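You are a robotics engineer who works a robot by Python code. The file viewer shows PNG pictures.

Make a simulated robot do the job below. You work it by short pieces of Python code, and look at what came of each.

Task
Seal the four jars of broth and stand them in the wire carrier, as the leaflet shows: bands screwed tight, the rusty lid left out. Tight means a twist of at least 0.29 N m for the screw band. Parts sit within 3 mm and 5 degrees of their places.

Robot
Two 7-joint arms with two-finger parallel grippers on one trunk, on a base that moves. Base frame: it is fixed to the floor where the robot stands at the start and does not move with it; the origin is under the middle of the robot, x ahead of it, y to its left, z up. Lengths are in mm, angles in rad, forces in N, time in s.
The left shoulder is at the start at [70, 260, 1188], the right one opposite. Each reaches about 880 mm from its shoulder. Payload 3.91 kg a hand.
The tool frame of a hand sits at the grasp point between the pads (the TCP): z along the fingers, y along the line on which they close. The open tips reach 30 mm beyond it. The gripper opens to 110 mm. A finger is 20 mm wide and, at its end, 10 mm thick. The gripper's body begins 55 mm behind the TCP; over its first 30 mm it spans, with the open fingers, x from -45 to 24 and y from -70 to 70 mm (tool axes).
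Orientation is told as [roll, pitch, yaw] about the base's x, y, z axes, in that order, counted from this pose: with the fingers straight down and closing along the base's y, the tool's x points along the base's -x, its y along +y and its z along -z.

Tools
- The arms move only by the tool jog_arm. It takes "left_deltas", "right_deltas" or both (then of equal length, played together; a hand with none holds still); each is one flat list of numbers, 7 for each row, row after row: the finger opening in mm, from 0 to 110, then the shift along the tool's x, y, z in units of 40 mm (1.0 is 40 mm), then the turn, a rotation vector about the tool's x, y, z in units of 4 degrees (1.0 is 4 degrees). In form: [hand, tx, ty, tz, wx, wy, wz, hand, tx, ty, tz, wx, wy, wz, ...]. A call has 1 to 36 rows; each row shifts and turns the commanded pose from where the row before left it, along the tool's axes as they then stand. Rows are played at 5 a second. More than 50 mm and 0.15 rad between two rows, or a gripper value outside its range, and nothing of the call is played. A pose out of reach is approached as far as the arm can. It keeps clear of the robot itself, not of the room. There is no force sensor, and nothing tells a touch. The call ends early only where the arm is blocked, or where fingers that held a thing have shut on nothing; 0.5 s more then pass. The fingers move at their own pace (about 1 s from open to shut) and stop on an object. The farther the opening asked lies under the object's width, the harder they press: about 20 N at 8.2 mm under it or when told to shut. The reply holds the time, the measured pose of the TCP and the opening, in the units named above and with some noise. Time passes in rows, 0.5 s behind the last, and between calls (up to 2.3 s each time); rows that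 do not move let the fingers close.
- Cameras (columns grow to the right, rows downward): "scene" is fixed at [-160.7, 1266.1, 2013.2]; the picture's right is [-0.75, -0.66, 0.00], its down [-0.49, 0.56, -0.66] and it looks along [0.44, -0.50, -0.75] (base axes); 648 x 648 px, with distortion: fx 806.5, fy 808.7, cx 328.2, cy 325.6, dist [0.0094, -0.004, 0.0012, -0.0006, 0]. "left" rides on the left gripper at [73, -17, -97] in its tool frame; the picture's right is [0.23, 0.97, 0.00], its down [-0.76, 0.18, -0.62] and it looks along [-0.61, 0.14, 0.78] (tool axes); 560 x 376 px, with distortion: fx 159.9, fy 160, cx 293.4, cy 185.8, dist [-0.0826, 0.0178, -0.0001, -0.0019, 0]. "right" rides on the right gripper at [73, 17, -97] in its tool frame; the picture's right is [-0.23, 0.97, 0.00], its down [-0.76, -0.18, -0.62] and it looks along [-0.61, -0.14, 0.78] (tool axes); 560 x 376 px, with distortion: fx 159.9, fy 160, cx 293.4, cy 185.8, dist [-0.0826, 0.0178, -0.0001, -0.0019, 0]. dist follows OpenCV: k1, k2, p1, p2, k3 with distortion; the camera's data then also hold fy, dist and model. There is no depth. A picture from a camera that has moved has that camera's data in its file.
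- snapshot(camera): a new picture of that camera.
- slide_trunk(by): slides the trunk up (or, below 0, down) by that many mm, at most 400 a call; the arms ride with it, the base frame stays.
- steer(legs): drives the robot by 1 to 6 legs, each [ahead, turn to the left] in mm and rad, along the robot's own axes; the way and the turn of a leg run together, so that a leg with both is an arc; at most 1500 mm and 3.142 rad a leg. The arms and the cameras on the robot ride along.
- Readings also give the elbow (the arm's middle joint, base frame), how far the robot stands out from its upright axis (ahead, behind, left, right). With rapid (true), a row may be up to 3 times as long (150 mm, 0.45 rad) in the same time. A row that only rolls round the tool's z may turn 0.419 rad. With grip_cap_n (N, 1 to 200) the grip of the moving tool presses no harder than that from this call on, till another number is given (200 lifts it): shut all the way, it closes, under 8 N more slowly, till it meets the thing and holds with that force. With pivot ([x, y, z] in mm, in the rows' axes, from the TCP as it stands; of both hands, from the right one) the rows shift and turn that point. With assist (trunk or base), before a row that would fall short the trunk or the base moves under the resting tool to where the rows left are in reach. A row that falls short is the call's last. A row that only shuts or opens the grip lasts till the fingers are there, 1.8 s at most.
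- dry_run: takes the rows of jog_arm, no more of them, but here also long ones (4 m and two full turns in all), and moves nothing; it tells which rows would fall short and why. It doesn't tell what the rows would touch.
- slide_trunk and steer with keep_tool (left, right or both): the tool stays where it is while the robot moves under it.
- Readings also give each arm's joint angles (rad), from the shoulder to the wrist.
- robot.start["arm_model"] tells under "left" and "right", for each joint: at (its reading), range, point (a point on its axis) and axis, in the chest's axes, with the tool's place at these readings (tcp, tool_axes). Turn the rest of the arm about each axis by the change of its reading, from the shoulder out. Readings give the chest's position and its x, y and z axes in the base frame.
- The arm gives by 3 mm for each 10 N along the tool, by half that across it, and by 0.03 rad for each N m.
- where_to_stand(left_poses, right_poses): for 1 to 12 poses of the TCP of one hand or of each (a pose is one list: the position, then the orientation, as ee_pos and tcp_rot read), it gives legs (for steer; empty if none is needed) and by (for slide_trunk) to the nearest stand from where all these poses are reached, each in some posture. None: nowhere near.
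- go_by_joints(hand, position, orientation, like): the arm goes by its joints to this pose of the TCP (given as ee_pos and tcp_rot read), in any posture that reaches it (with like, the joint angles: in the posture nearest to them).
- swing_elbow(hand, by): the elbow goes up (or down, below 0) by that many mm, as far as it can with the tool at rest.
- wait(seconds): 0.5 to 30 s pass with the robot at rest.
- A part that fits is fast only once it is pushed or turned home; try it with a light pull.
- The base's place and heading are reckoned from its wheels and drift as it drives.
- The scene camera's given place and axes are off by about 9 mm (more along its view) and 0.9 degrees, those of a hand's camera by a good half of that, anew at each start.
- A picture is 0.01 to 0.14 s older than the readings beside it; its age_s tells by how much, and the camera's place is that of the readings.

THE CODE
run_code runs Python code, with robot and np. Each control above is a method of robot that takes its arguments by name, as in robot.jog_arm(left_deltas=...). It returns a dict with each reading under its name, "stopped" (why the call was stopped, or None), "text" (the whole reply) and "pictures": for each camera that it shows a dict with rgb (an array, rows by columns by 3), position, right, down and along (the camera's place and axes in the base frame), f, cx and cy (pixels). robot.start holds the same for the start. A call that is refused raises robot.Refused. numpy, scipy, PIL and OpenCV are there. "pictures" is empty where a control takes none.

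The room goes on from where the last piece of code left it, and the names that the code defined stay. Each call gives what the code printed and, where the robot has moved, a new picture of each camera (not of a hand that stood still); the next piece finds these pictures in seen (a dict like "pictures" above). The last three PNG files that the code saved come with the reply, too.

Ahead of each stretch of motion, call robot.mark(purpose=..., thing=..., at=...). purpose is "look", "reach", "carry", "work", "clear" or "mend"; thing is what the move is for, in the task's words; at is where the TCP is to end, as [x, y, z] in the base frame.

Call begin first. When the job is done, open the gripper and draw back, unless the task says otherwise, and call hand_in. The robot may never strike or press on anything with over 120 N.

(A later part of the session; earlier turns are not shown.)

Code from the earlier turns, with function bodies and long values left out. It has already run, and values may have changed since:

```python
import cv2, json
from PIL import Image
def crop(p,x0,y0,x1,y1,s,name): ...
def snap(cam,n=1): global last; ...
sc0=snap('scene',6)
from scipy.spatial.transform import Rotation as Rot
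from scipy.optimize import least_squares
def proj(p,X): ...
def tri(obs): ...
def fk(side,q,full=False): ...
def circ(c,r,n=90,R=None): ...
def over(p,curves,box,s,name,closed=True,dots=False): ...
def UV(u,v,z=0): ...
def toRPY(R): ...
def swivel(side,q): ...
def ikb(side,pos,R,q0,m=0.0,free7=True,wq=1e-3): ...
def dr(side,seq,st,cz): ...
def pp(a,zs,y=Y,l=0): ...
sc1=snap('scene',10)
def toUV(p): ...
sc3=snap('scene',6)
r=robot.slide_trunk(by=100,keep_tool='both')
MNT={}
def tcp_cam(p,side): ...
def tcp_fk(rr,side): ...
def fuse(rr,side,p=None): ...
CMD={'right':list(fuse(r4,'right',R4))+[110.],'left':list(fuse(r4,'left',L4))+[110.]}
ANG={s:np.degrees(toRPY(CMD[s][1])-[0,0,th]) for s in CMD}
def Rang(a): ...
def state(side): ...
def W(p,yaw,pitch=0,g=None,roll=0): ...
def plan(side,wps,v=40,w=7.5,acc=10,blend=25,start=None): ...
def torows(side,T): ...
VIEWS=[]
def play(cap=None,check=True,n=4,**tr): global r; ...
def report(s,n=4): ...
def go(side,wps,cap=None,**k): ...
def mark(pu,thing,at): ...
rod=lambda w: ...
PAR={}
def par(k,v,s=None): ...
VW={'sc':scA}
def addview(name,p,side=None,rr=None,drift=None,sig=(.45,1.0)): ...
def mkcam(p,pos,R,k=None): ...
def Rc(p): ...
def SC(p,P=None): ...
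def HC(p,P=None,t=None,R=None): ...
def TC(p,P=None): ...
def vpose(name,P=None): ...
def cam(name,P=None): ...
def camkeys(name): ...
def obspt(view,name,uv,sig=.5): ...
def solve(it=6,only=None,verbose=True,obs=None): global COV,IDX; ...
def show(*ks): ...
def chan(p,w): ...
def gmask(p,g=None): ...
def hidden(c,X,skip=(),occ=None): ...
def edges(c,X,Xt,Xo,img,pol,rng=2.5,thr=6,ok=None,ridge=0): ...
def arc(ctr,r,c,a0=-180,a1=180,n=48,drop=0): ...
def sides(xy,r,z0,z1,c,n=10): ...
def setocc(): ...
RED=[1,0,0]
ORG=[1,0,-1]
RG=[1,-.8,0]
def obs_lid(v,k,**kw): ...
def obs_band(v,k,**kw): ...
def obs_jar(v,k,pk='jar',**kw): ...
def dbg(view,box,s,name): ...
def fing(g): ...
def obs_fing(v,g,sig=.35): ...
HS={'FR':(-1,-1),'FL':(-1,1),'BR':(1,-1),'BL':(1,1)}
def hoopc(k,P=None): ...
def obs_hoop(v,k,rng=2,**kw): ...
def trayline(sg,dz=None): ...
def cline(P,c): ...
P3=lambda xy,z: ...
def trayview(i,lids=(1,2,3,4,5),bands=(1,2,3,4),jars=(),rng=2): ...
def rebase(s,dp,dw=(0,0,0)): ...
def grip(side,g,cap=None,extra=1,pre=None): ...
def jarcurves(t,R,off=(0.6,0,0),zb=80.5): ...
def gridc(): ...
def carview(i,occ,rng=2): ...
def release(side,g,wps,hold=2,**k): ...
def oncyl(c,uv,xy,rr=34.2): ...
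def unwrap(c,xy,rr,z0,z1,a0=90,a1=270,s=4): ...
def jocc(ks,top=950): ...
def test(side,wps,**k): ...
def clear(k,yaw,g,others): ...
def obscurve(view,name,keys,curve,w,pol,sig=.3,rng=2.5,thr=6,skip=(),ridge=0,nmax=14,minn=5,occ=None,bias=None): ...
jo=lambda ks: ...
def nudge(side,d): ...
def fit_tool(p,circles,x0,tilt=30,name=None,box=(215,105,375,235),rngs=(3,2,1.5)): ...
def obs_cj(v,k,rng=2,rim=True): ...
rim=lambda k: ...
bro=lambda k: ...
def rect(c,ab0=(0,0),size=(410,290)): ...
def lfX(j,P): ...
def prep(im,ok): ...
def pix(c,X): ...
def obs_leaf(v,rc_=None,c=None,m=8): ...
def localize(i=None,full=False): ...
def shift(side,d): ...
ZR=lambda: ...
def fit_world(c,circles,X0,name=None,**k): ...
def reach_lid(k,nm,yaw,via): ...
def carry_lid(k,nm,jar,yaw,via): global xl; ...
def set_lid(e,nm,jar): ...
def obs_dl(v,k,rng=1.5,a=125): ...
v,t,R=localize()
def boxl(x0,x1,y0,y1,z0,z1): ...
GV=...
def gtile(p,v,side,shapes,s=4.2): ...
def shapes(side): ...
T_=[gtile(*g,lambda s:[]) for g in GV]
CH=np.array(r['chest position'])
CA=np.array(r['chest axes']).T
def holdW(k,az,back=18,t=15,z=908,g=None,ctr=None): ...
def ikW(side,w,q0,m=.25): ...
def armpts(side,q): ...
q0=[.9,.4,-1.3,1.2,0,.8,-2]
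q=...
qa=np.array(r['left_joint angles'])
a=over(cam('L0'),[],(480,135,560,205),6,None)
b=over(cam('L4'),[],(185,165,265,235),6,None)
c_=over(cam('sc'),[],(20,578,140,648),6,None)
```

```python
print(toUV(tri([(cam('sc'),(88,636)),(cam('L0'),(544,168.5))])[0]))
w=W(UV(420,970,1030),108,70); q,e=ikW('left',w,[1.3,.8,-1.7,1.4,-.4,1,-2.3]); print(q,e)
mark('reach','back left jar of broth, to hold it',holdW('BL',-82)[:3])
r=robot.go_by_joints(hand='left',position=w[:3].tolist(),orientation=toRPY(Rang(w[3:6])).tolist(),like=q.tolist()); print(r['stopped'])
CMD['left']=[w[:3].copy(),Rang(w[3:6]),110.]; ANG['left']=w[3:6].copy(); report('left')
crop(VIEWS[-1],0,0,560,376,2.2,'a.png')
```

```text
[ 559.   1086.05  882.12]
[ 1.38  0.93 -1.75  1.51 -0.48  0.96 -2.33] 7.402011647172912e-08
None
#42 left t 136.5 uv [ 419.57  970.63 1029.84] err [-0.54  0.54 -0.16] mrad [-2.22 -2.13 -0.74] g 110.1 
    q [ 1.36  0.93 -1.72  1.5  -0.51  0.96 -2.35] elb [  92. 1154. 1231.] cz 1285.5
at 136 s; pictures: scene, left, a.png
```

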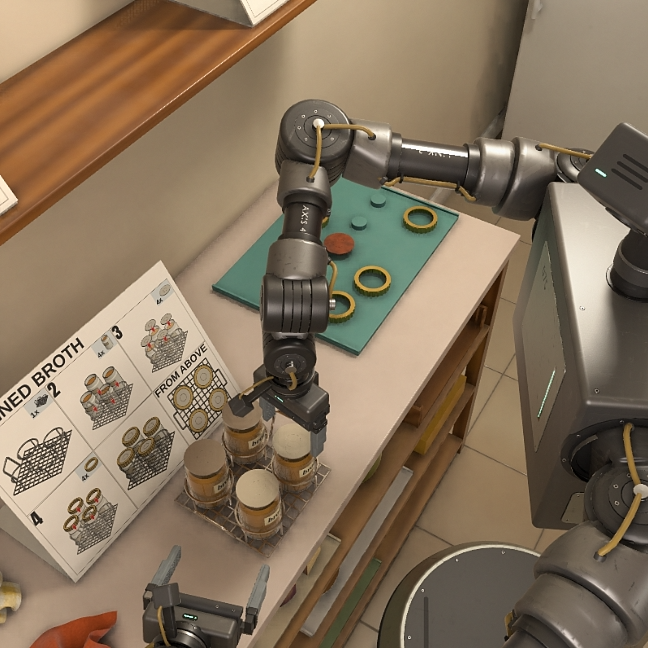

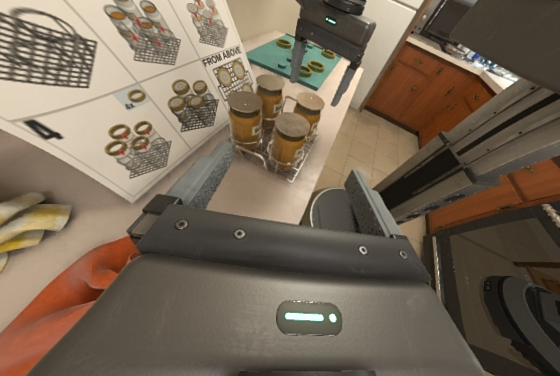

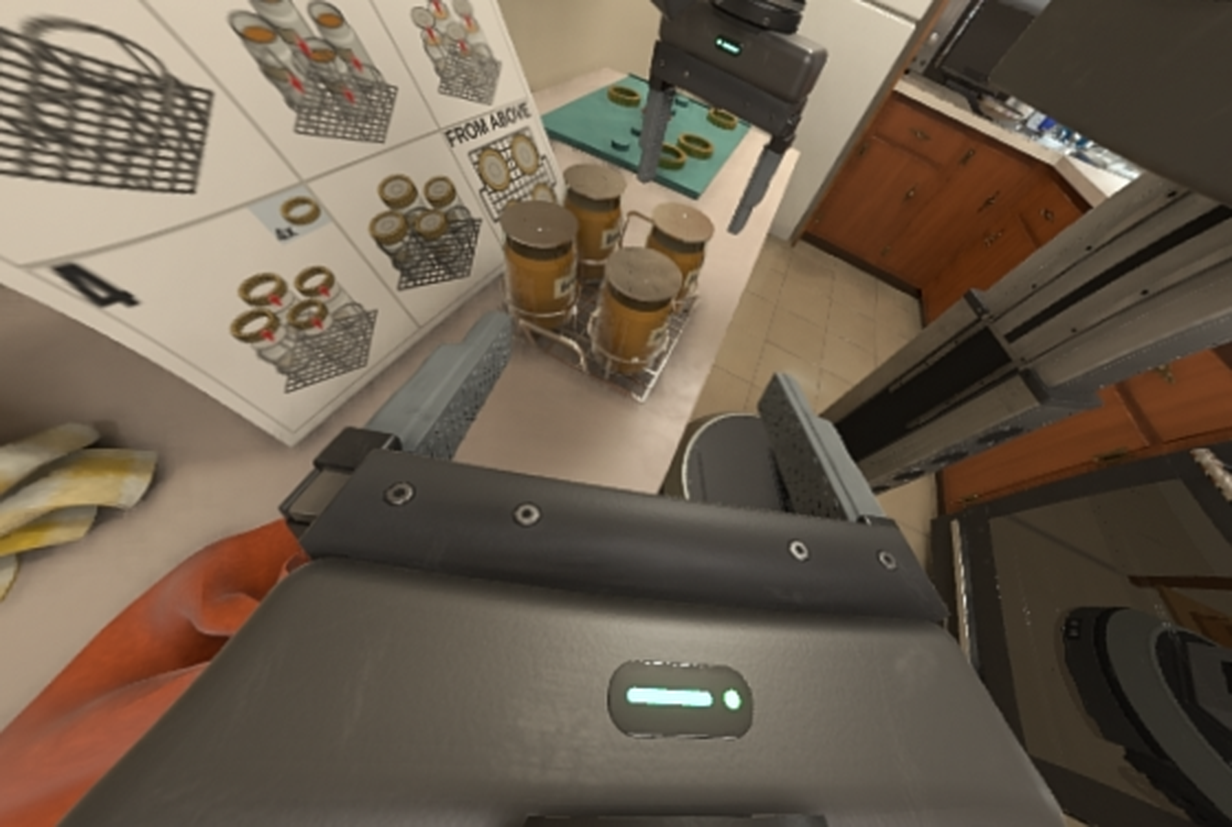

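```python
localize(42)
B=PAR['B1']; mark('reach','first screw band',P3(B,883))
play(right=plan('right',[W(UV(510,600,995),-95),W(P3(B,920),-75,0,92),W(P3(B,883),-75)],blend=25,v=46,acc=9),
     left=plan('left',[holdW('BL',-82,85,g=84)],v=30,acc=8))
v,t,R=localize(44)
for it in range(2):
    for vv in ('42','44'):
        obs_leaf(vv)
        for k in HS: obs_dl(vv,k)
    solve(2)
show('mleft','kleft','v42','v44','dz')
for k in HS: print(k,toUV(P3(PAR['C'+k],0)),toUV(P3(PAR['D'+k]-PAR['C'+k],0)))
BANDC=[(28.44,0,RED,-1,-.21,0,-180,180),(36.25,0,RG,1,.31,0,-180,180)]
xb=fit_tool(VIEWS[43],BANDC,[0,0,18.6],tilt=8,name='a.png')
dbg('44',(150,30,450,240),4,'b.png')
```

```text
loc 42 26 corr [ 0.04  0.62  0.33 -0.24 -0.57  0.6 ] true-cmd uv [-0.28  1.23  0.17] [-2.47 -2.71 -0.14]
#43 right t 140.1 uv [600.89 342.04 883.13] err [-0.05  0.46  0.13] mrad [-2.84 -1.25 -6.95] g 90.2 
    q [ 1.58  1.   -2.14  1.95 -1.04 -0.2  -2.05] elb [ 560.  145. 1272.] cz 1285.2
#44 left t 140.1 uv [562.65 878.76 929.69] err [-0.65  1.16 -0.31] mrad [1.78 2.53 4.75] g 84.7 
    q [ 1.21  0.23 -1.9   0.55 -0.33  1.42 -2.39] elb [ 287.  994. 1145.] cz 1285.2
loc 44 17 corr [ 0.13  0.19  0.4  -0.71 -0.08  0.56] true-cmd uv [-0.27  1.42  0.09] [1.07 2.45 5.31]
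rms 0.438 9862 step 0.046
rms 0.438 9861 step 0.008
mleft [ 2.98 -0.14 -0.12  4.7  -5.3  -4.74] +- [0.24 0.17 0.36 0.62 0.81 0.65]
kleft [-0.45 -0.53 -0.11] +- [0.14 0.16 0.13]
v42 [-0.03  0.36  0.09  0.08 -0.33  0.4 ] +- [0.27 0.29 0.29 0.73 0.75 0.73]
v44 [ 0.16 -0.12  0.19 -0.18 -0.28  0.6 ] +- [0.18 0.25 0.23 0.75 0.69 0.74]
dz [951.27] +- [0.3]
FR [472.37 700.71   0.  ] [0.01 0.14 0.  ]
FL [474.19 798.98   0.  ] [-0.35  0.22  0.  ]
BR [572.03 697.66   0.  ] [ 0.32 -0.28  0.  ]
BL [574.48 796.13   0.  ] [-0.21 -0.54  0.  ]
in hand [-0.76  0.5  19.11  0.03  3.61] rms px 0.09 [60, 56]
at 140 s; pictures: scene, right, left, a.png, b.png
```

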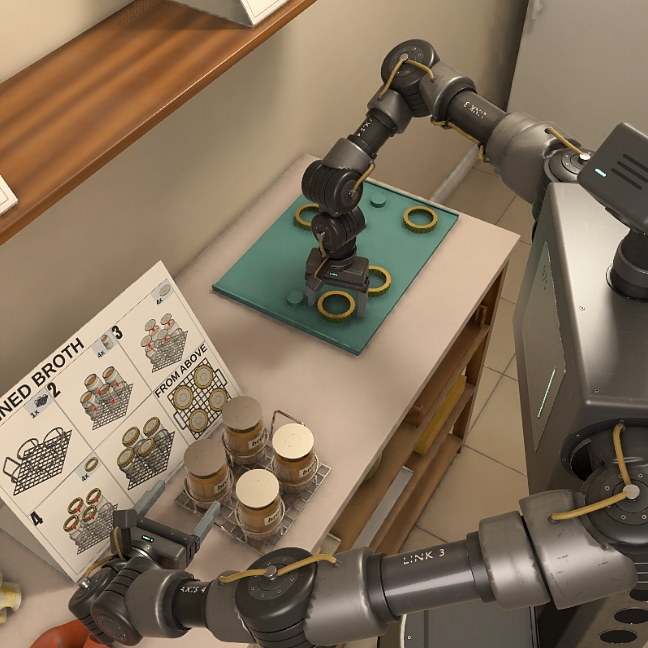

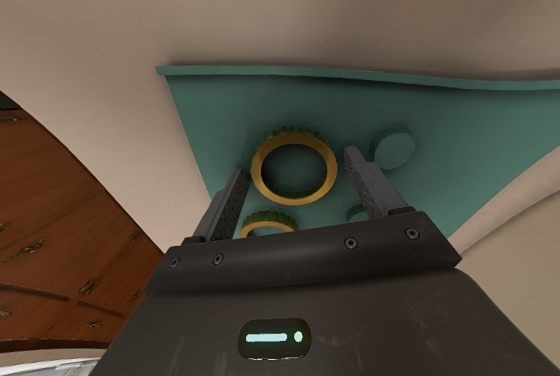

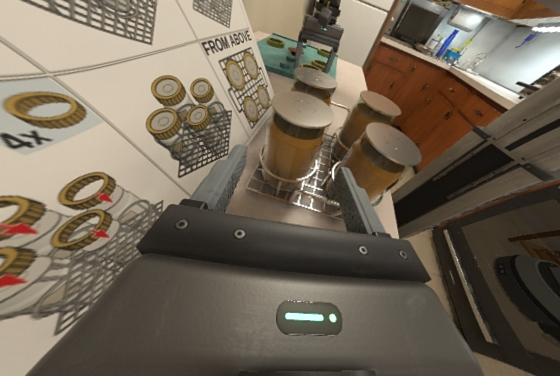

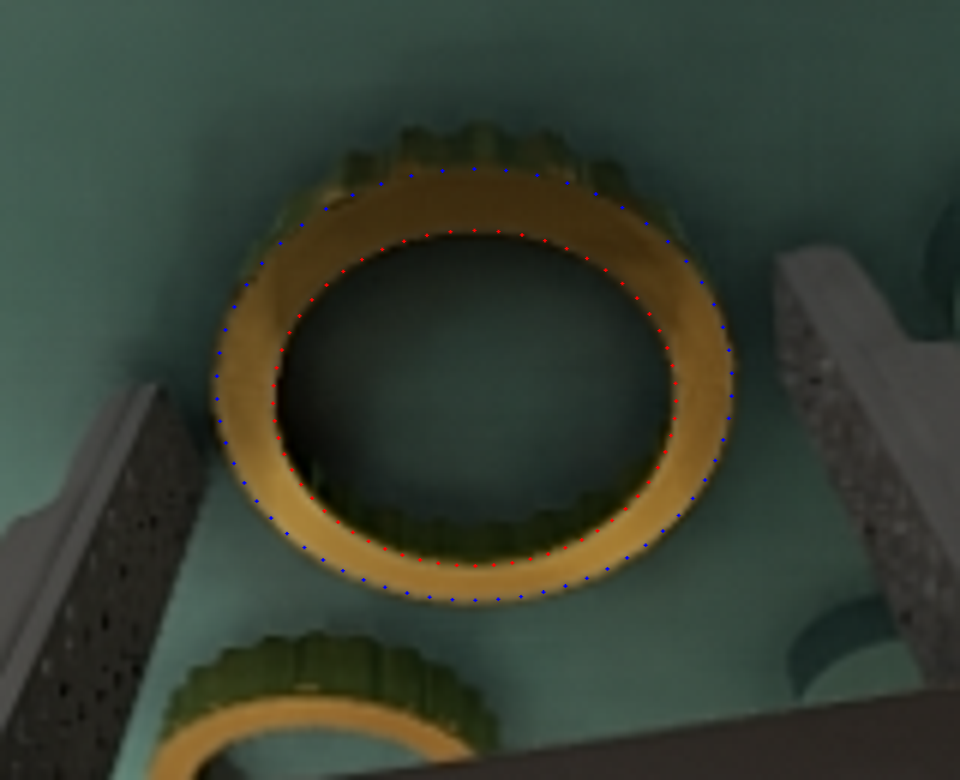

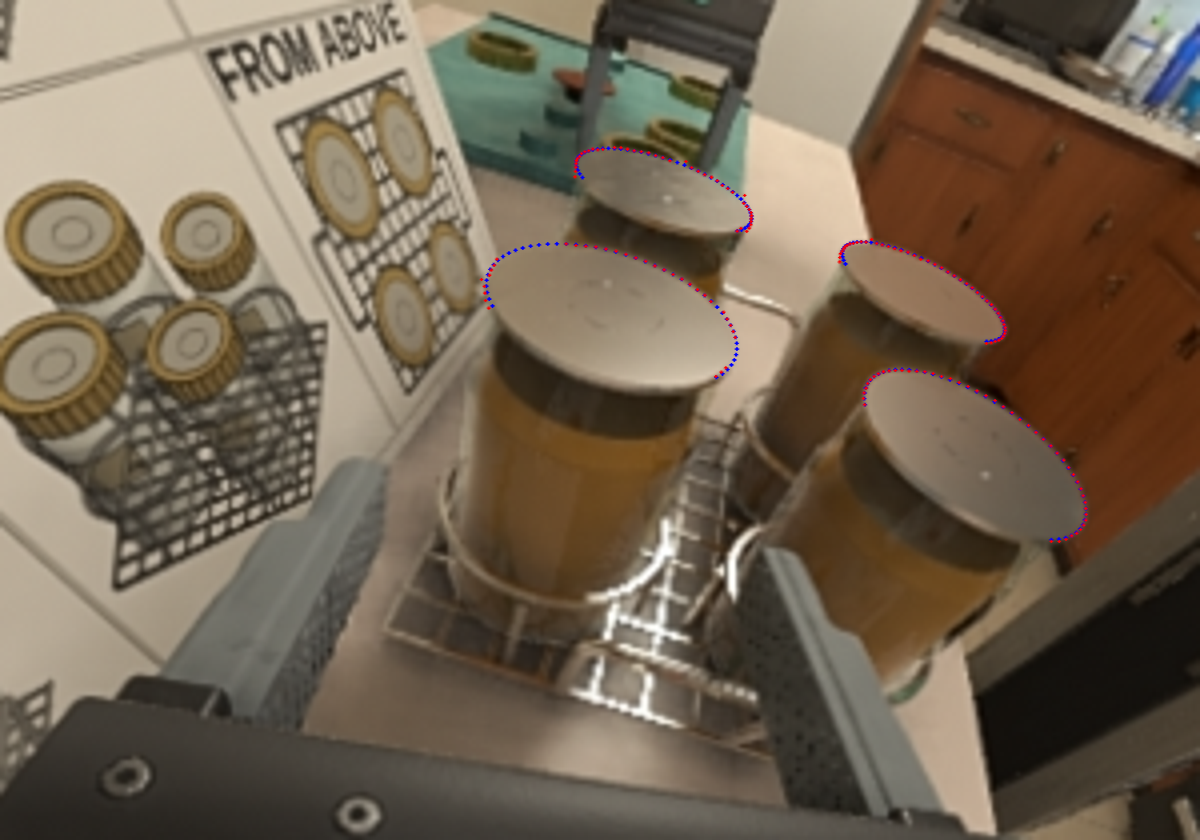

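```python
grip('right',0,cap=8,pre=nudge('right',[-.76,.5,.6]),extra=0)
xb=fit_tool(VIEWS[-1],BANDC,[0,0,18.6],tilt=15); iB=len(VIEWS)-1
rebase('left',UV(-.3,1.2,0))
Cj=PAR['CBL']; mark('carry','first screw band',P3(Cj,975))
play(right=plan('right',[W(P3(PAR['B1'],920),-75),W(UV(575,570,1010),-40),W(P3(Cj,1010),-15),W(P3(Cj,993),-15)],blend=25,v=44,acc=9),
     left=plan('left',[holdW('BL',-82,g=84)],v=14,acc=4))
vr,tr_,Rr=localize(len(VIEWS)-2); vl,tl,Rl=localize()
print('jar in left',Rl.T@(P3(Cj,908)-tl)); print('band - jar',toUV(tr_+Rr@xb[:3]-P3(Cj,PAR['dz'][0])))
fit_tool(VIEWS[-2],[(28.44,0,ORG,-1,0,0,-180,180),(36.25,0,ORG,1,0,0,-120,120)],xb[:3],tilt=15,name='a.png')
crop(VIEWS[-1],150,0,450,240,4,'b.png')
```

```text
#45 right t 142.0 uv [601.79 341.52 882.52] err [0.15 0.59 0.12] mrad [-4.64 -0.24  2.03] g 72.1 
    q [ 1.58  1.   -2.14  1.94 -1.04 -0.19 -2.07] elb [ 560.  145. 1272.] cz 1285.2
in hand [-0.18 -0.07 18.06 -0.15  2.62] rms px 0.09 [56, 37]
#46 right t 145.8 uv [574.74 797.01 992.53] err [ 0.1   0.92 -0.47] mrad [-1.5  -4.18 -3.62] g 72.1 
    q [ 1.72 -0.2  -2.1   1.01 -1.16  0.41 -2.74] elb [ 508.  572. 1327.] cz 1288.8
#47 left t 145.8 uv [571.25 813.06 912.81] err [-0.74 -0.42  0.15] mrad [1.09 2.73 4.03] g 84.7 
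    q [ 1.17  0.18 -1.85  0.64 -0.33  1.26 -2.38] elb [ 291.  975. 1133.] cz 1288.8
loc 46 4 corr [-0.59 -0.26 -0.26 -0.27  0.16  0.28] true-cmd uv [-0.36  0.74 -0.73] [-1.76 -4.02 -3.34]
loc 47 12 corr [ 0.61  0.62 -0.13 -0.07  0.26  0.87] true-cmd uv [-0.1   0.22  0.02] [1.02 2.99 4.9 ]
jar in left [ 0.08  0.01 18.22]
band - jar [-0.14  0.58 22.94]
in hand [ -0.03  -0.32  17.74 -10.5    6.15] rms px 0.15 [32, 36]
at 146 s; pictures: scene, right, left, a.png, b.png
```

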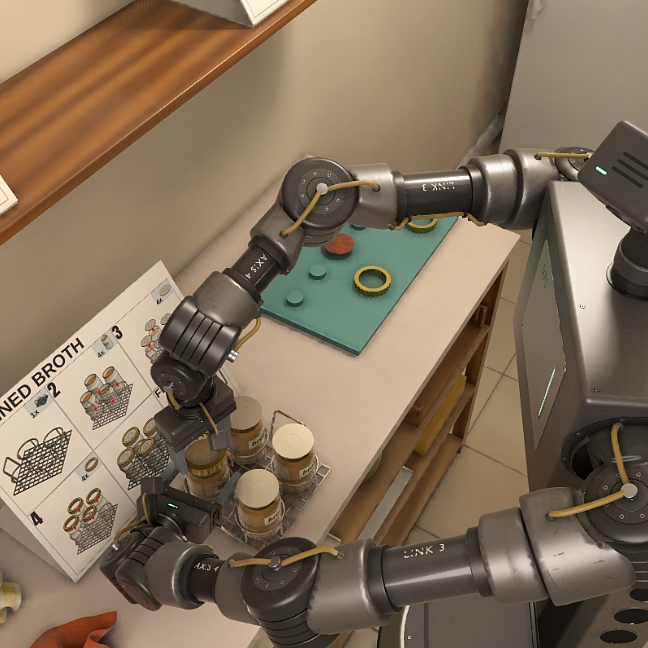

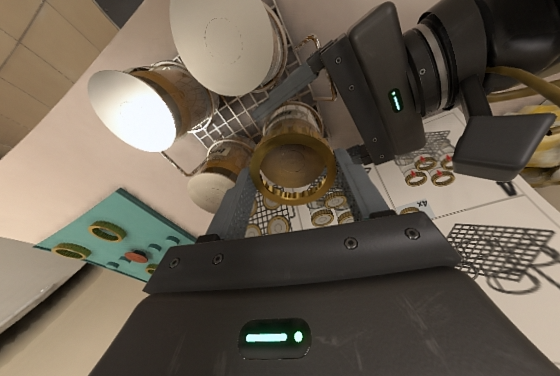

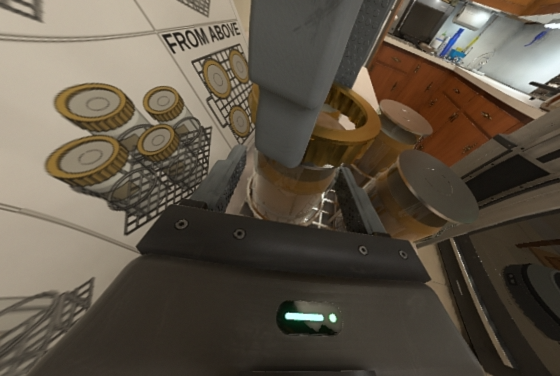

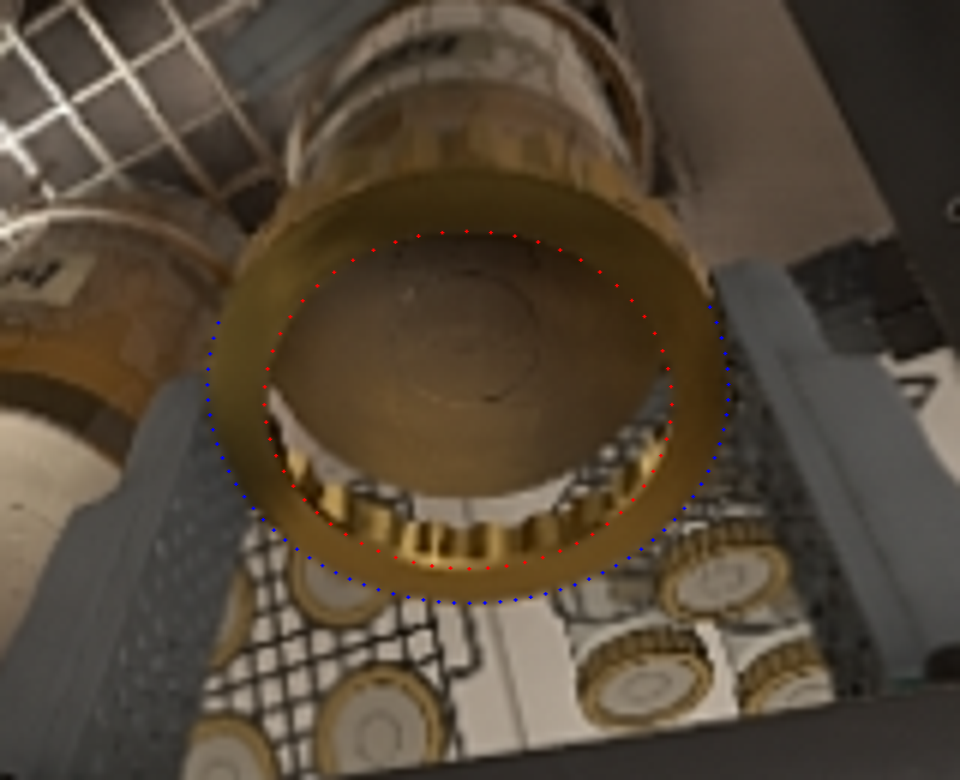

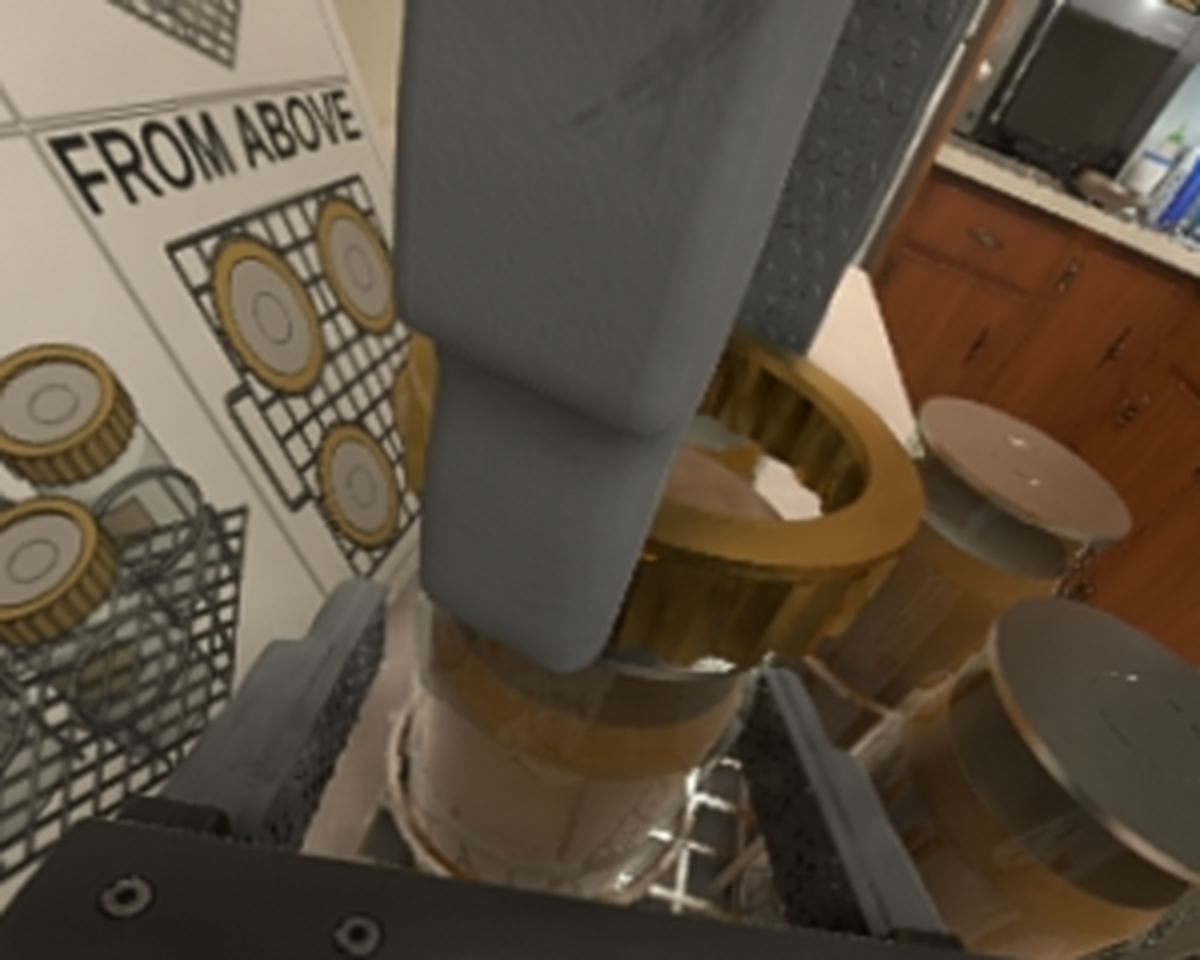

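```python
mark('work','back left jar of broth, held against turning',CMD['left'][0])
grip('left',0,cap=200,extra=0)
vl,tl,Rl=localize(); RL0=Rl; TL0=tl
report('right',6); vr,tr_,Rr=localize()
def loc_lids(v,ks):
    for it in range(2):
        for k in ks: obs_dl(v,k,2 if it==0 else 1.3)
        solve(3,only=['v'+v],verbose=False)
    print('  with lids',PAR['v'+v]); return vpose(v)
tr_,Rr=loc_lids(vr,['FL','FR','BR'])
print('jar in left',Rl.T@(P3(Cj,908)-tl)); print('band - jar',toUV(tr_+Rr@xb[:3]-P3(Cj,PAR['dz'][0])))
over(cam(vr),[circ(P3(PAR['DBL'],PAR['dz'][0]),32.42,60),circ(P3(PAR['DBL'],PAR['dz'][0]+.2),11.4,20)],(235,115,355,225),8,'a.png',dots=True)
print(test('right',[W(P3(Cj,974),-15),W(P3(Cj,969),-335)],w=22,blend=0))
```

```text
#48 left t 146.8 uv [571.91 813.52 912.91] err [-0.18  0.15  0.25] mrad [0.07 3.07 1.28] g 67.4 
    q [ 1.17  0.17 -1.86  0.62 -0.32  1.27 -2.38] elb [ 292.  973. 1134.] cz 1288.8
loc 48 13 corr [ 0.1   0.35 -0.33  0.38  0.34  0.04] true-cmd uv [ 0.01  0.5  -0.08] [0.45 3.41 1.32]
#49 right t 146.8 uv [574.39 797.55 993.01] err [-0.34  1.38  0.01] mrad [-1.22 -3.58 -4.36] g 72.1 
    q [ 1.72 -0.2  -2.09  1.01 -1.16  0.41 -2.73] elb [ 508.  572. 1327.] cz 1288.8
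loc 49 4 corr [-0.46 -0.52  0.02 -0.13 -0.09  0.1 ] true-cmd uv [-0.63  0.99  0.03] [-1.35 -3.67 -4.26]
  with lids [-0.72 -0.61  0.01  0.11 -0.39 -0.34]
jar in left [ 0.24  0.09 18.46]
band - jar [-0.69  0.8  23.7 ]
every row is in reach
at 147 s; pictures: scene, left, a.png
```

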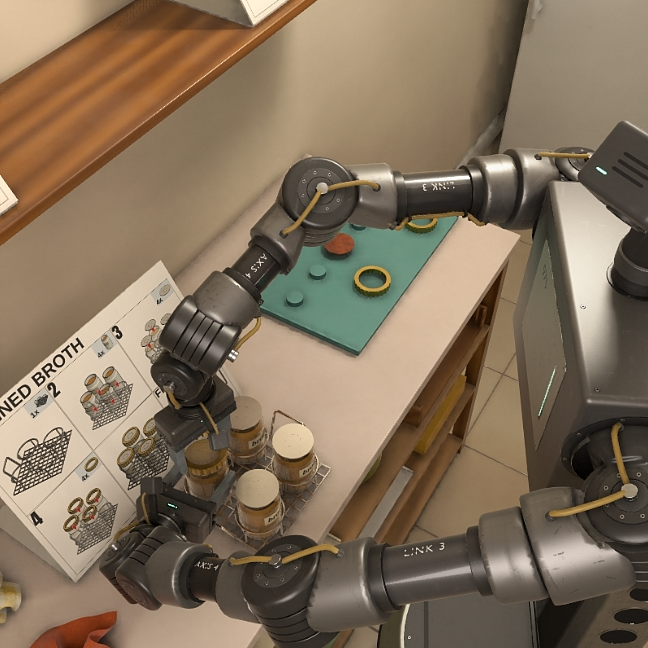

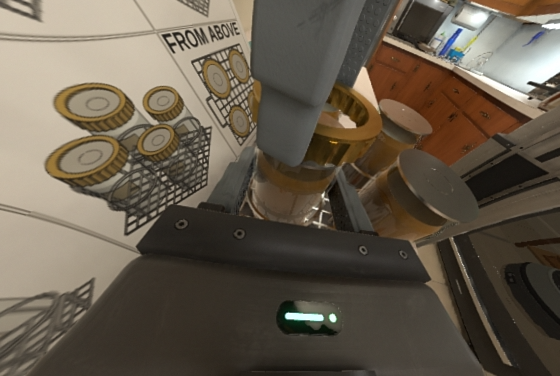

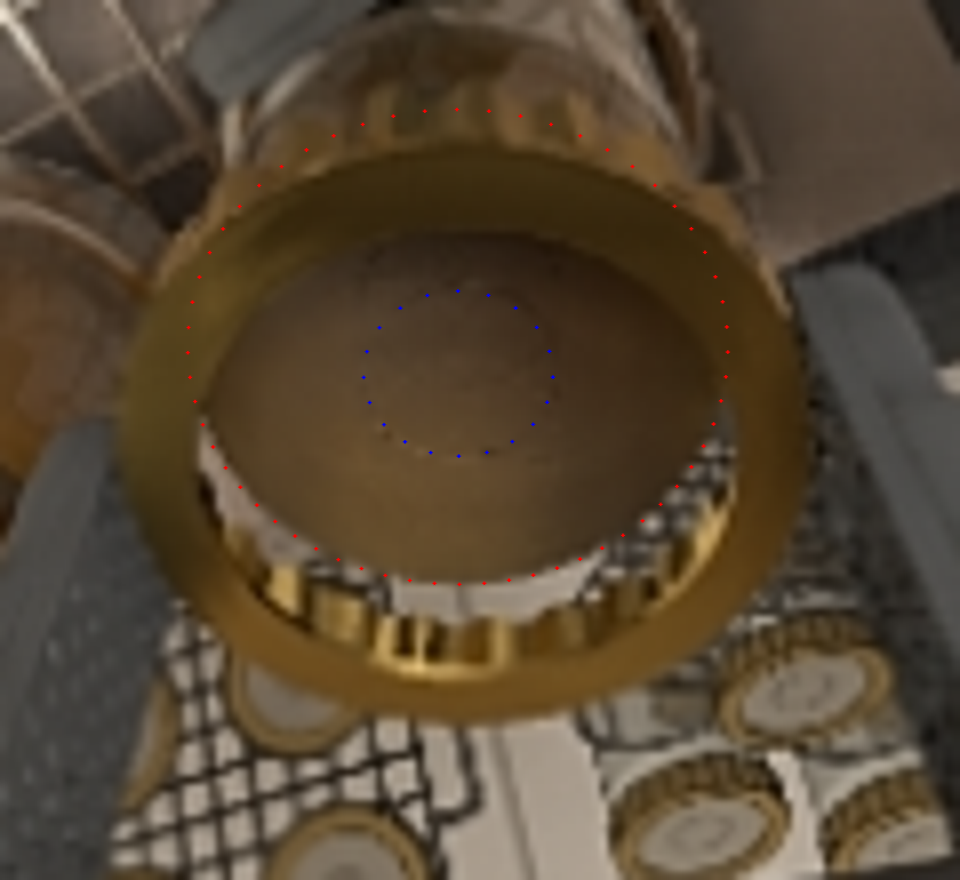

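```python
mark('carry','first screw band',P3(Cj,975))
play(cap=8,right=np.array([shift('right',UV(.55,-1.05,-z)) for z in (2.5,5.5,8,10.5,13,15.5,17,18)]))
def status(jar,lids):
    vr,t,R=localize(); t,R=loc_lids(vr,lids); p=VIEWS[-1]
    print('R true-cmd',toUV(t-p['cmd'][0]),Rot.from_matrix(R@p['cmd'][1].T).as_rotvec()*1000,'band - lid',toUV(t+R@xb[:3]-P3(PAR['C'+jar],PAR['dz'][0])))
    report('left'); vl,tl,Rl=localize(); print('L moved',toUV(tl-TL0),Rot.from_matrix(Rl@RL0.T).as_rotvec()*1000)
    a=over(VIEWS[-2],[],(215,90,375,240),4.5,None); b=over(VIEWS[-1],[],(215,80,400,230),4.5,None); Image.fromarray(np.concatenate([a,b],1)).save('a.png')
status('BL',['FL','FR','BR'])
```

```text
#50 right t 148.7 uv [575.25 796.7  977.39] err [-0.06  1.63  2.39] mrad [ 1.44 -4.02 -3.53] g 72.2 
    q [ 1.69 -0.2  -2.11  0.99 -1.14  0.39 -2.74] elb [ 509.  575. 1312.] cz 1289.1
loc 50 3 corr [-0.33 -0.19 -0.34 -0.18  0.31  0.18] true-cmd uv [-0.13  1.49  2.04] [ 1.26 -3.71 -3.35]
  with lids [-0.75 -0.69  0.01  0.13  0.49  0.47]
R true-cmd [-0.64  1.07  2.4 ] [ 1.57 -3.52 -3.07] band - lid [ 0.14 -0.08  8.08]
#51 left t 148.7 uv [572.11 813.35 912.87] err [0.05 0.02 0.21] mrad [-2.65  2.24  1.58] g 67.4 
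    q [ 1.17  0.17 -1.86  0.62 -0.32  1.28 -2.38] elb [ 292.  972. 1134.] cz 1289.1
loc 51 13 corr [-0.08  0.27 -0.41  0.73  0.46 -0.11] true-cmd uv [ 0.02  0.29 -0.2 ] [-1.92  2.7   1.48]
L moved [ 0.01 -0.21 -0.12] [-2.37 -0.71  0.17]
at 149 s; pictures: scene, right, a.png
```

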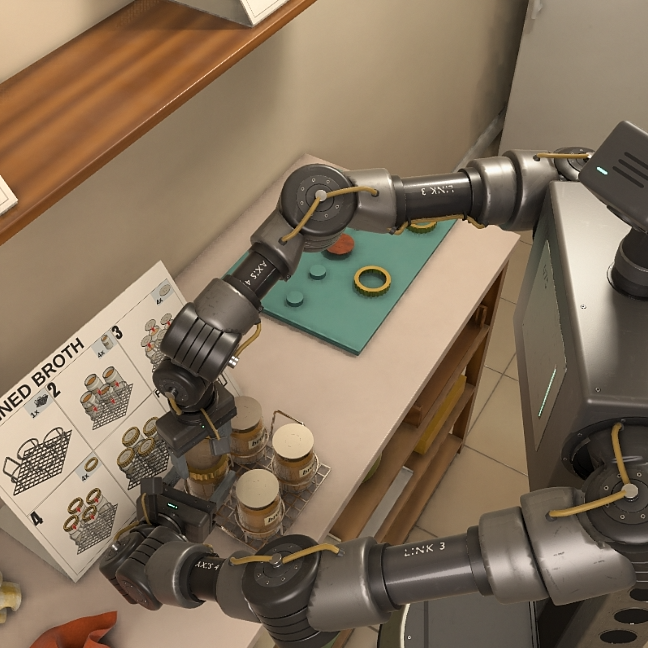

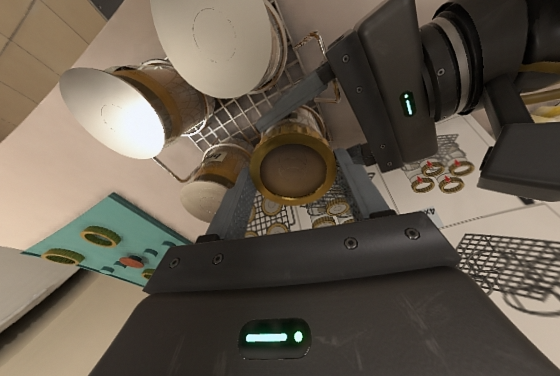

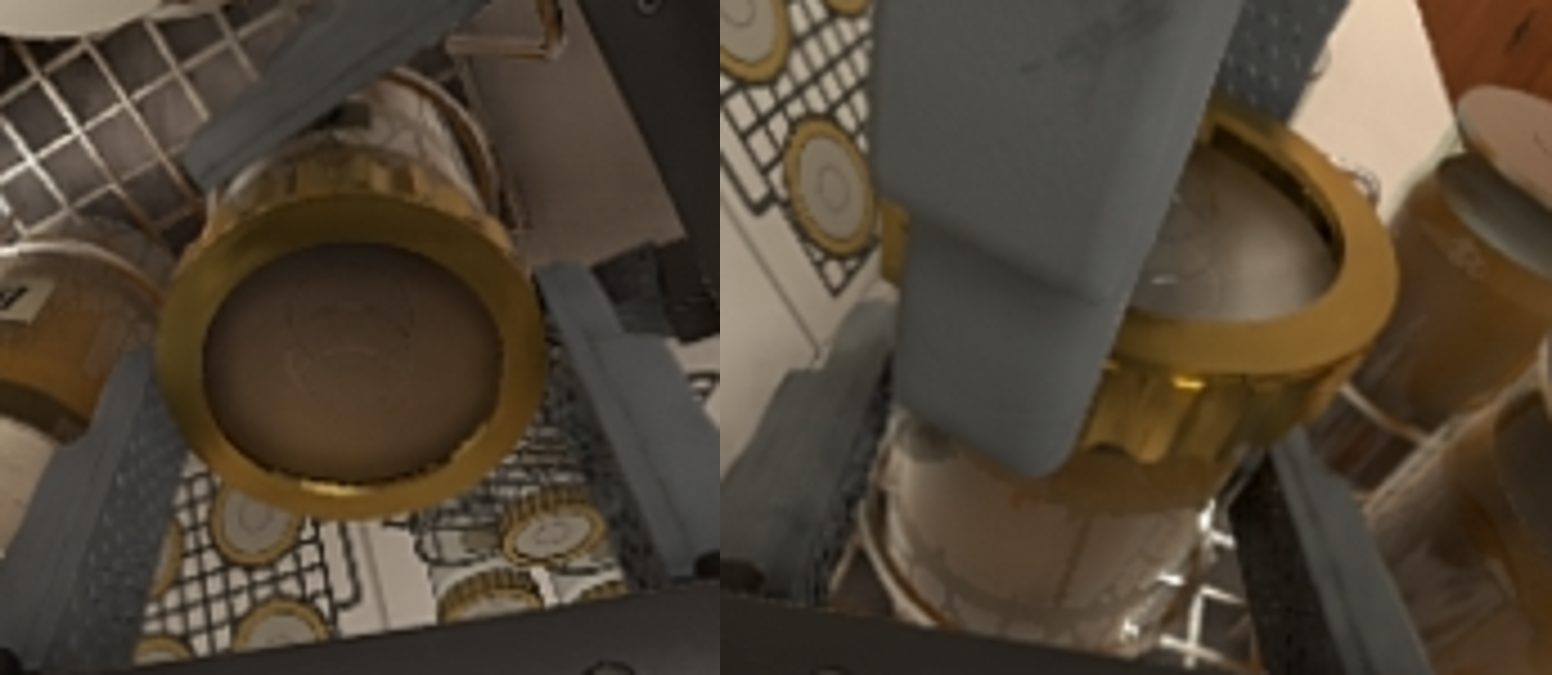

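```python
def turn(side,deg,dz=0,step=8.4,cap=None):
    n=int(np.ceil(abs(deg)/step))+(1 if abs(deg)>20 else 0); wts=np.ones(n)
    if abs(deg)>20: wts[0]=wts[-1]=.5
    f=np.cumsum(wts)/wts.sum(); a=state(side); T=np.repeat(a[None],n,0); T[:,5]-=deg*f; T[:,2]-=dz*f
    return play(cap=cap,**{side:T})
mark('work','first screw band',P3(Cj,971))
turn('right',160,1.0,cap=8); status('BL',['FL','FR','BR'])
```

```text
#52 right t 153.3 uv [574.97 796.25 973.97] err [-0.26  1.14 -0.03] mrad [ 2.59 -0.12 -3.56] g 71.7 
    q [ 1.62 -0.18 -1.96  0.93 -1.28  0.27 -0.05] elb [ 512.  573. 1292.] cz 1287.6
loc 52 10 corr [-0.01 -0.67 -0.28 -0.81  0.27  2.69] true-cmd uv [-0.19  0.51 -0.31] [ 1.78  0.14 -0.87]
  with lids [-0.01 -0.71 -0.35 -0.5   0.13  2.77]
R true-cmd [-0.19  0.48 -0.38] [ 2.08  0.01 -0.79] band - lid [ 0.18 -0.48  4.3 ]
#53 left t 153.3 uv [573.08 812.56 913.  ] err [ 1.15 -0.59  0.34] mrad [-0.31  1.88  1.2 ] g 67.4 
    q [ 1.18  0.17 -1.85  0.63 -0.32  1.27 -2.38] elb [ 293.  973. 1134.] cz 1287.6
loc 53 12 corr [-0.38  0.62 -0.65  0.41  0.63  0.05] true-cmd uv [ 0.76 -0.11 -0.31] [0.1  2.51 1.25]
L moved [ 0.75 -0.61 -0.23] [-0.35 -0.9  -0.07]
at 153 s; pictures: scene, right, a.png
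```

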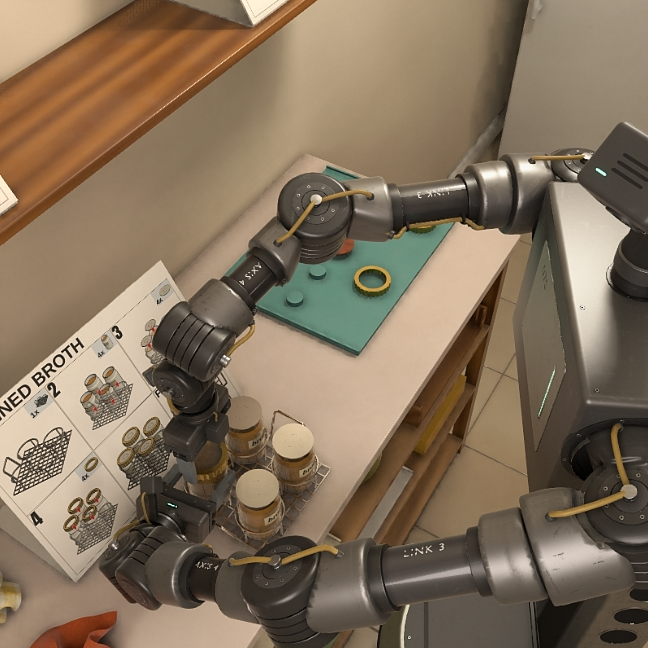

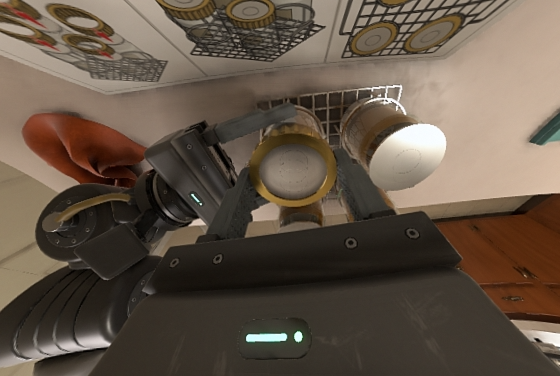

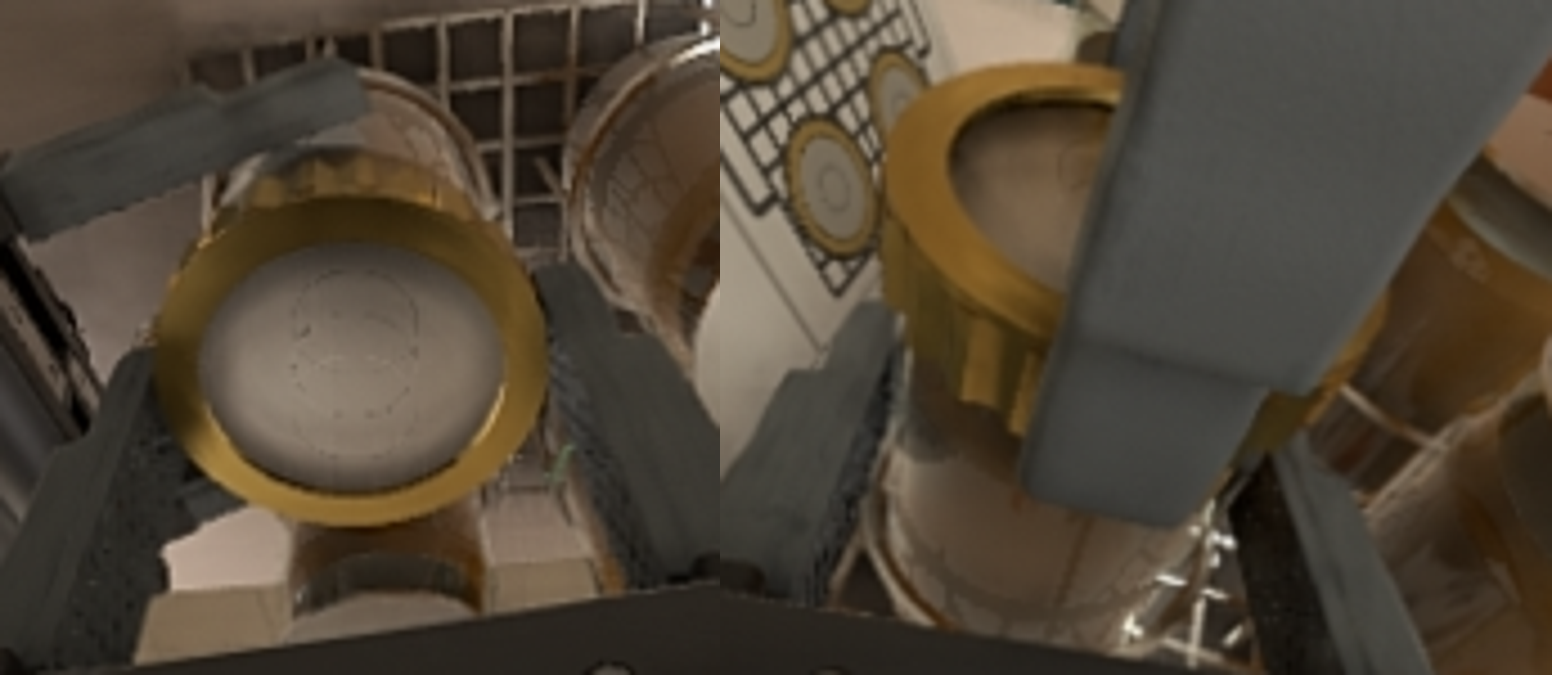

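```python
BANDW=[(28.44,0,ORG,-1,0,0,-180,180),(36.25,0,ORG,1,0,0,-110,110)]
def fit_band_multi(cams,X0,name=None,tilt=30,rngs=(4,2.5,1.5),masks=None):
    x=np.r_[X0,0,0].astype(float)
    def cur(x,c,r_,a0,a1):
        X,Xt,Xo=arc(x[:3],r_,c,a0,a1,60); R=rod([x[3]/1e3,x[4]/1e3,0]); return [(A-x[:3])@R.T+x[:3] for A in (X,Xt,Xo)]
    sp=[(c,r_,a0,a1,pol) for c in cams for r_,a0,a1,pol in ((28.44,75,285,-1),(36.25,-100,100,1))]
    for rng in rngs:
        E=[edges(c,*cur(x,c,r_,a0,a1),chan(c,[.6,.4,-1.2]),pol,rng,4) for c,r_,a0,a1,pol in sp]
        f=lambda x:np.concatenate([(((proj(c,cur(x,c,r_,a0,a1)[0])-uv)*nn).sum(1))[g]/.3 for (c,r_,a0,a1,pol),(g,uv,nn) in zip(sp,E)]+[np.repeat(x[3:]/tilt/3,9)])
        o=least_squares(f,x,loss='cauchy',f_scale=1.5,x_scale=[1,1,1,20,20]); x=o.x
    if name:
        ims=[]
        for c in cams:
            m=proj(c,x[:3]).round().astype(int); h=int(48*c['f']/np.linalg.norm(x[:3]-c['position'])*1.15); ims.append(cv2.resize(over(c,[cur(x,c,r_,a0,a1)[0][::2] for c2,r_,a0,a1,pol in sp if c2 is c],(m[0]-h,m[1]-h,m[0]+h,m[1]+h),300/h,None,dots=True),(600,600)))
        Image.fromarray(np.concatenate(ims,1)).save(name)
    return x,[int(e[0].sum()) for e in E],round(.3*float(np.sqrt(np.median(o.fun**2))),2)
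def bandpos(jar,vs,h,name='b.png'):
    x,n,e=fit_band_multi([cam(str(v)) for v in vs],P3(PAR['C'+jar],PAR['dz'][0]+h),name); print('BAND',jar,toUV(x[:3]-P3(PAR['C'+jar],PAR['dz'][0])),'tilt',x[3:],n,e); return x
bandpos('BL',[50,51],8,'a.png'); bandpos('BL',[52,53],5);
```

```text
BAND BL [ 0.03 -0.17  8.32] tilt [ 0.51 -3.61] [54, 41, 28, 28] 0.19
BAND BL [ 0.62 -0.44  6.05] tilt [2.18 0.46] [52, 39, 27, 26] 0.1
at 153 s; pictures: a.png, b.png
```

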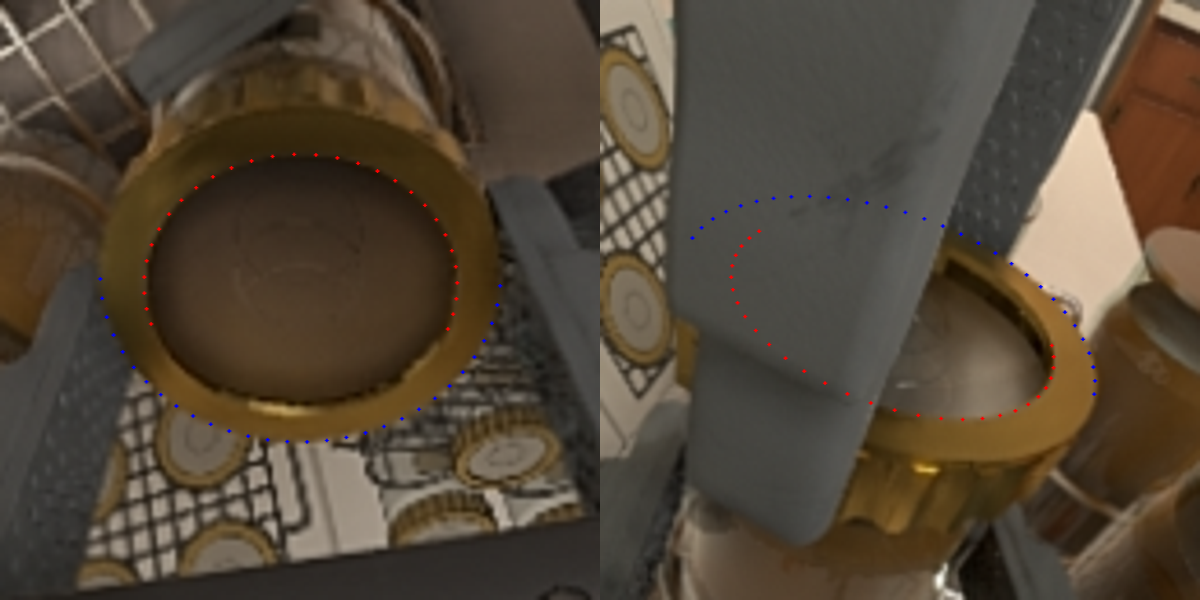

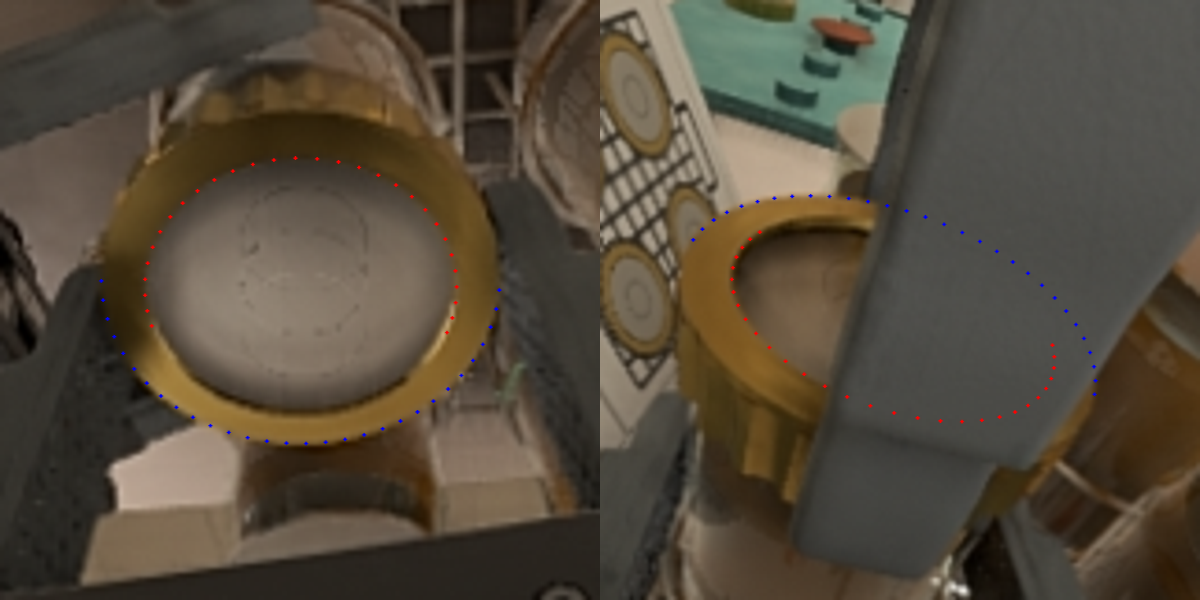

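```python
def status(jar,lids,h,side='right'):
    vr,t,R=localize(); t,R=loc_lids(vr,lids); p=VIEWS[-1]; o='left' if side=='right' else 'right'
    print('TURNER true-cmd',toUV(t-p['cmd'][0]),Rot.from_matrix(R@p['cmd'][1].T).as_rotvec()*1000,'yaw',ANG[side][2])
    report(o); vl,tl,Rl=localize(); print('HOLDER moved',toUV(tl-TL0),Rot.from_matrix(Rl@RL0.T).as_rotvec()*1000)
    x=bandpos(jar,[vr,vl],h); print('band in hand',R.T@(x[:3]-t)); return x
turn('right',160,2.3,cap=8); status('BL',['FL','FR','BR'],3.8);
```

```text
#54 right t 157.8 uv [574.62 795.91 971.07] err [-0.55  0.75 -0.63] mrad [ 3.22 -0.19 -0.3 ] g 71.7 
    q [ 1.58 -0.18 -1.87  0.89 -1.34  0.2   2.68] elb [ 514.  570. 1283.] cz 1286.4
loc 54 2 corr [-0.14 -0.51  0.17 -0.19 -0.1  -0.45] true-cmd uv [-0.64  0.36 -0.47] [ 3.04 -0.29 -0.76]
  with lids [-0.26 -0.83 -0.02 -0.36 -0.46  0.4 ]
TURNER true-cmd [-0.81  0.07 -0.66] [ 2.86 -0.65  0.1 ] yaw -335.0
#55 left t 157.8 uv [572.89 812.66 912.78] err [ 0.94 -0.53  0.13] mrad [0.57 3.22 1.59] g 67.4 
    q [ 1.18  0.18 -1.86  0.64 -0.31  1.26 -2.36] elb [ 290.  974. 1132.] cz 1286.4
loc 55 12 corr [-0.23  0.58 -0.3   0.16  0.26 -0.04] true-cmd uv [ 0.71 -0.08 -0.17] [0.73 3.49 1.55]
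HOLDER moved [ 0.7  -0.58 -0.09] [0.28 0.08 0.23]
BAND BL [ 0.75 -0.6   3.93] tilt [3.28 3.38] [53, 41, 33, 39] 0.12
band in hand [-1.04 -0.1  15.85]
at 158 s; pictures: scene, right, b.png
```

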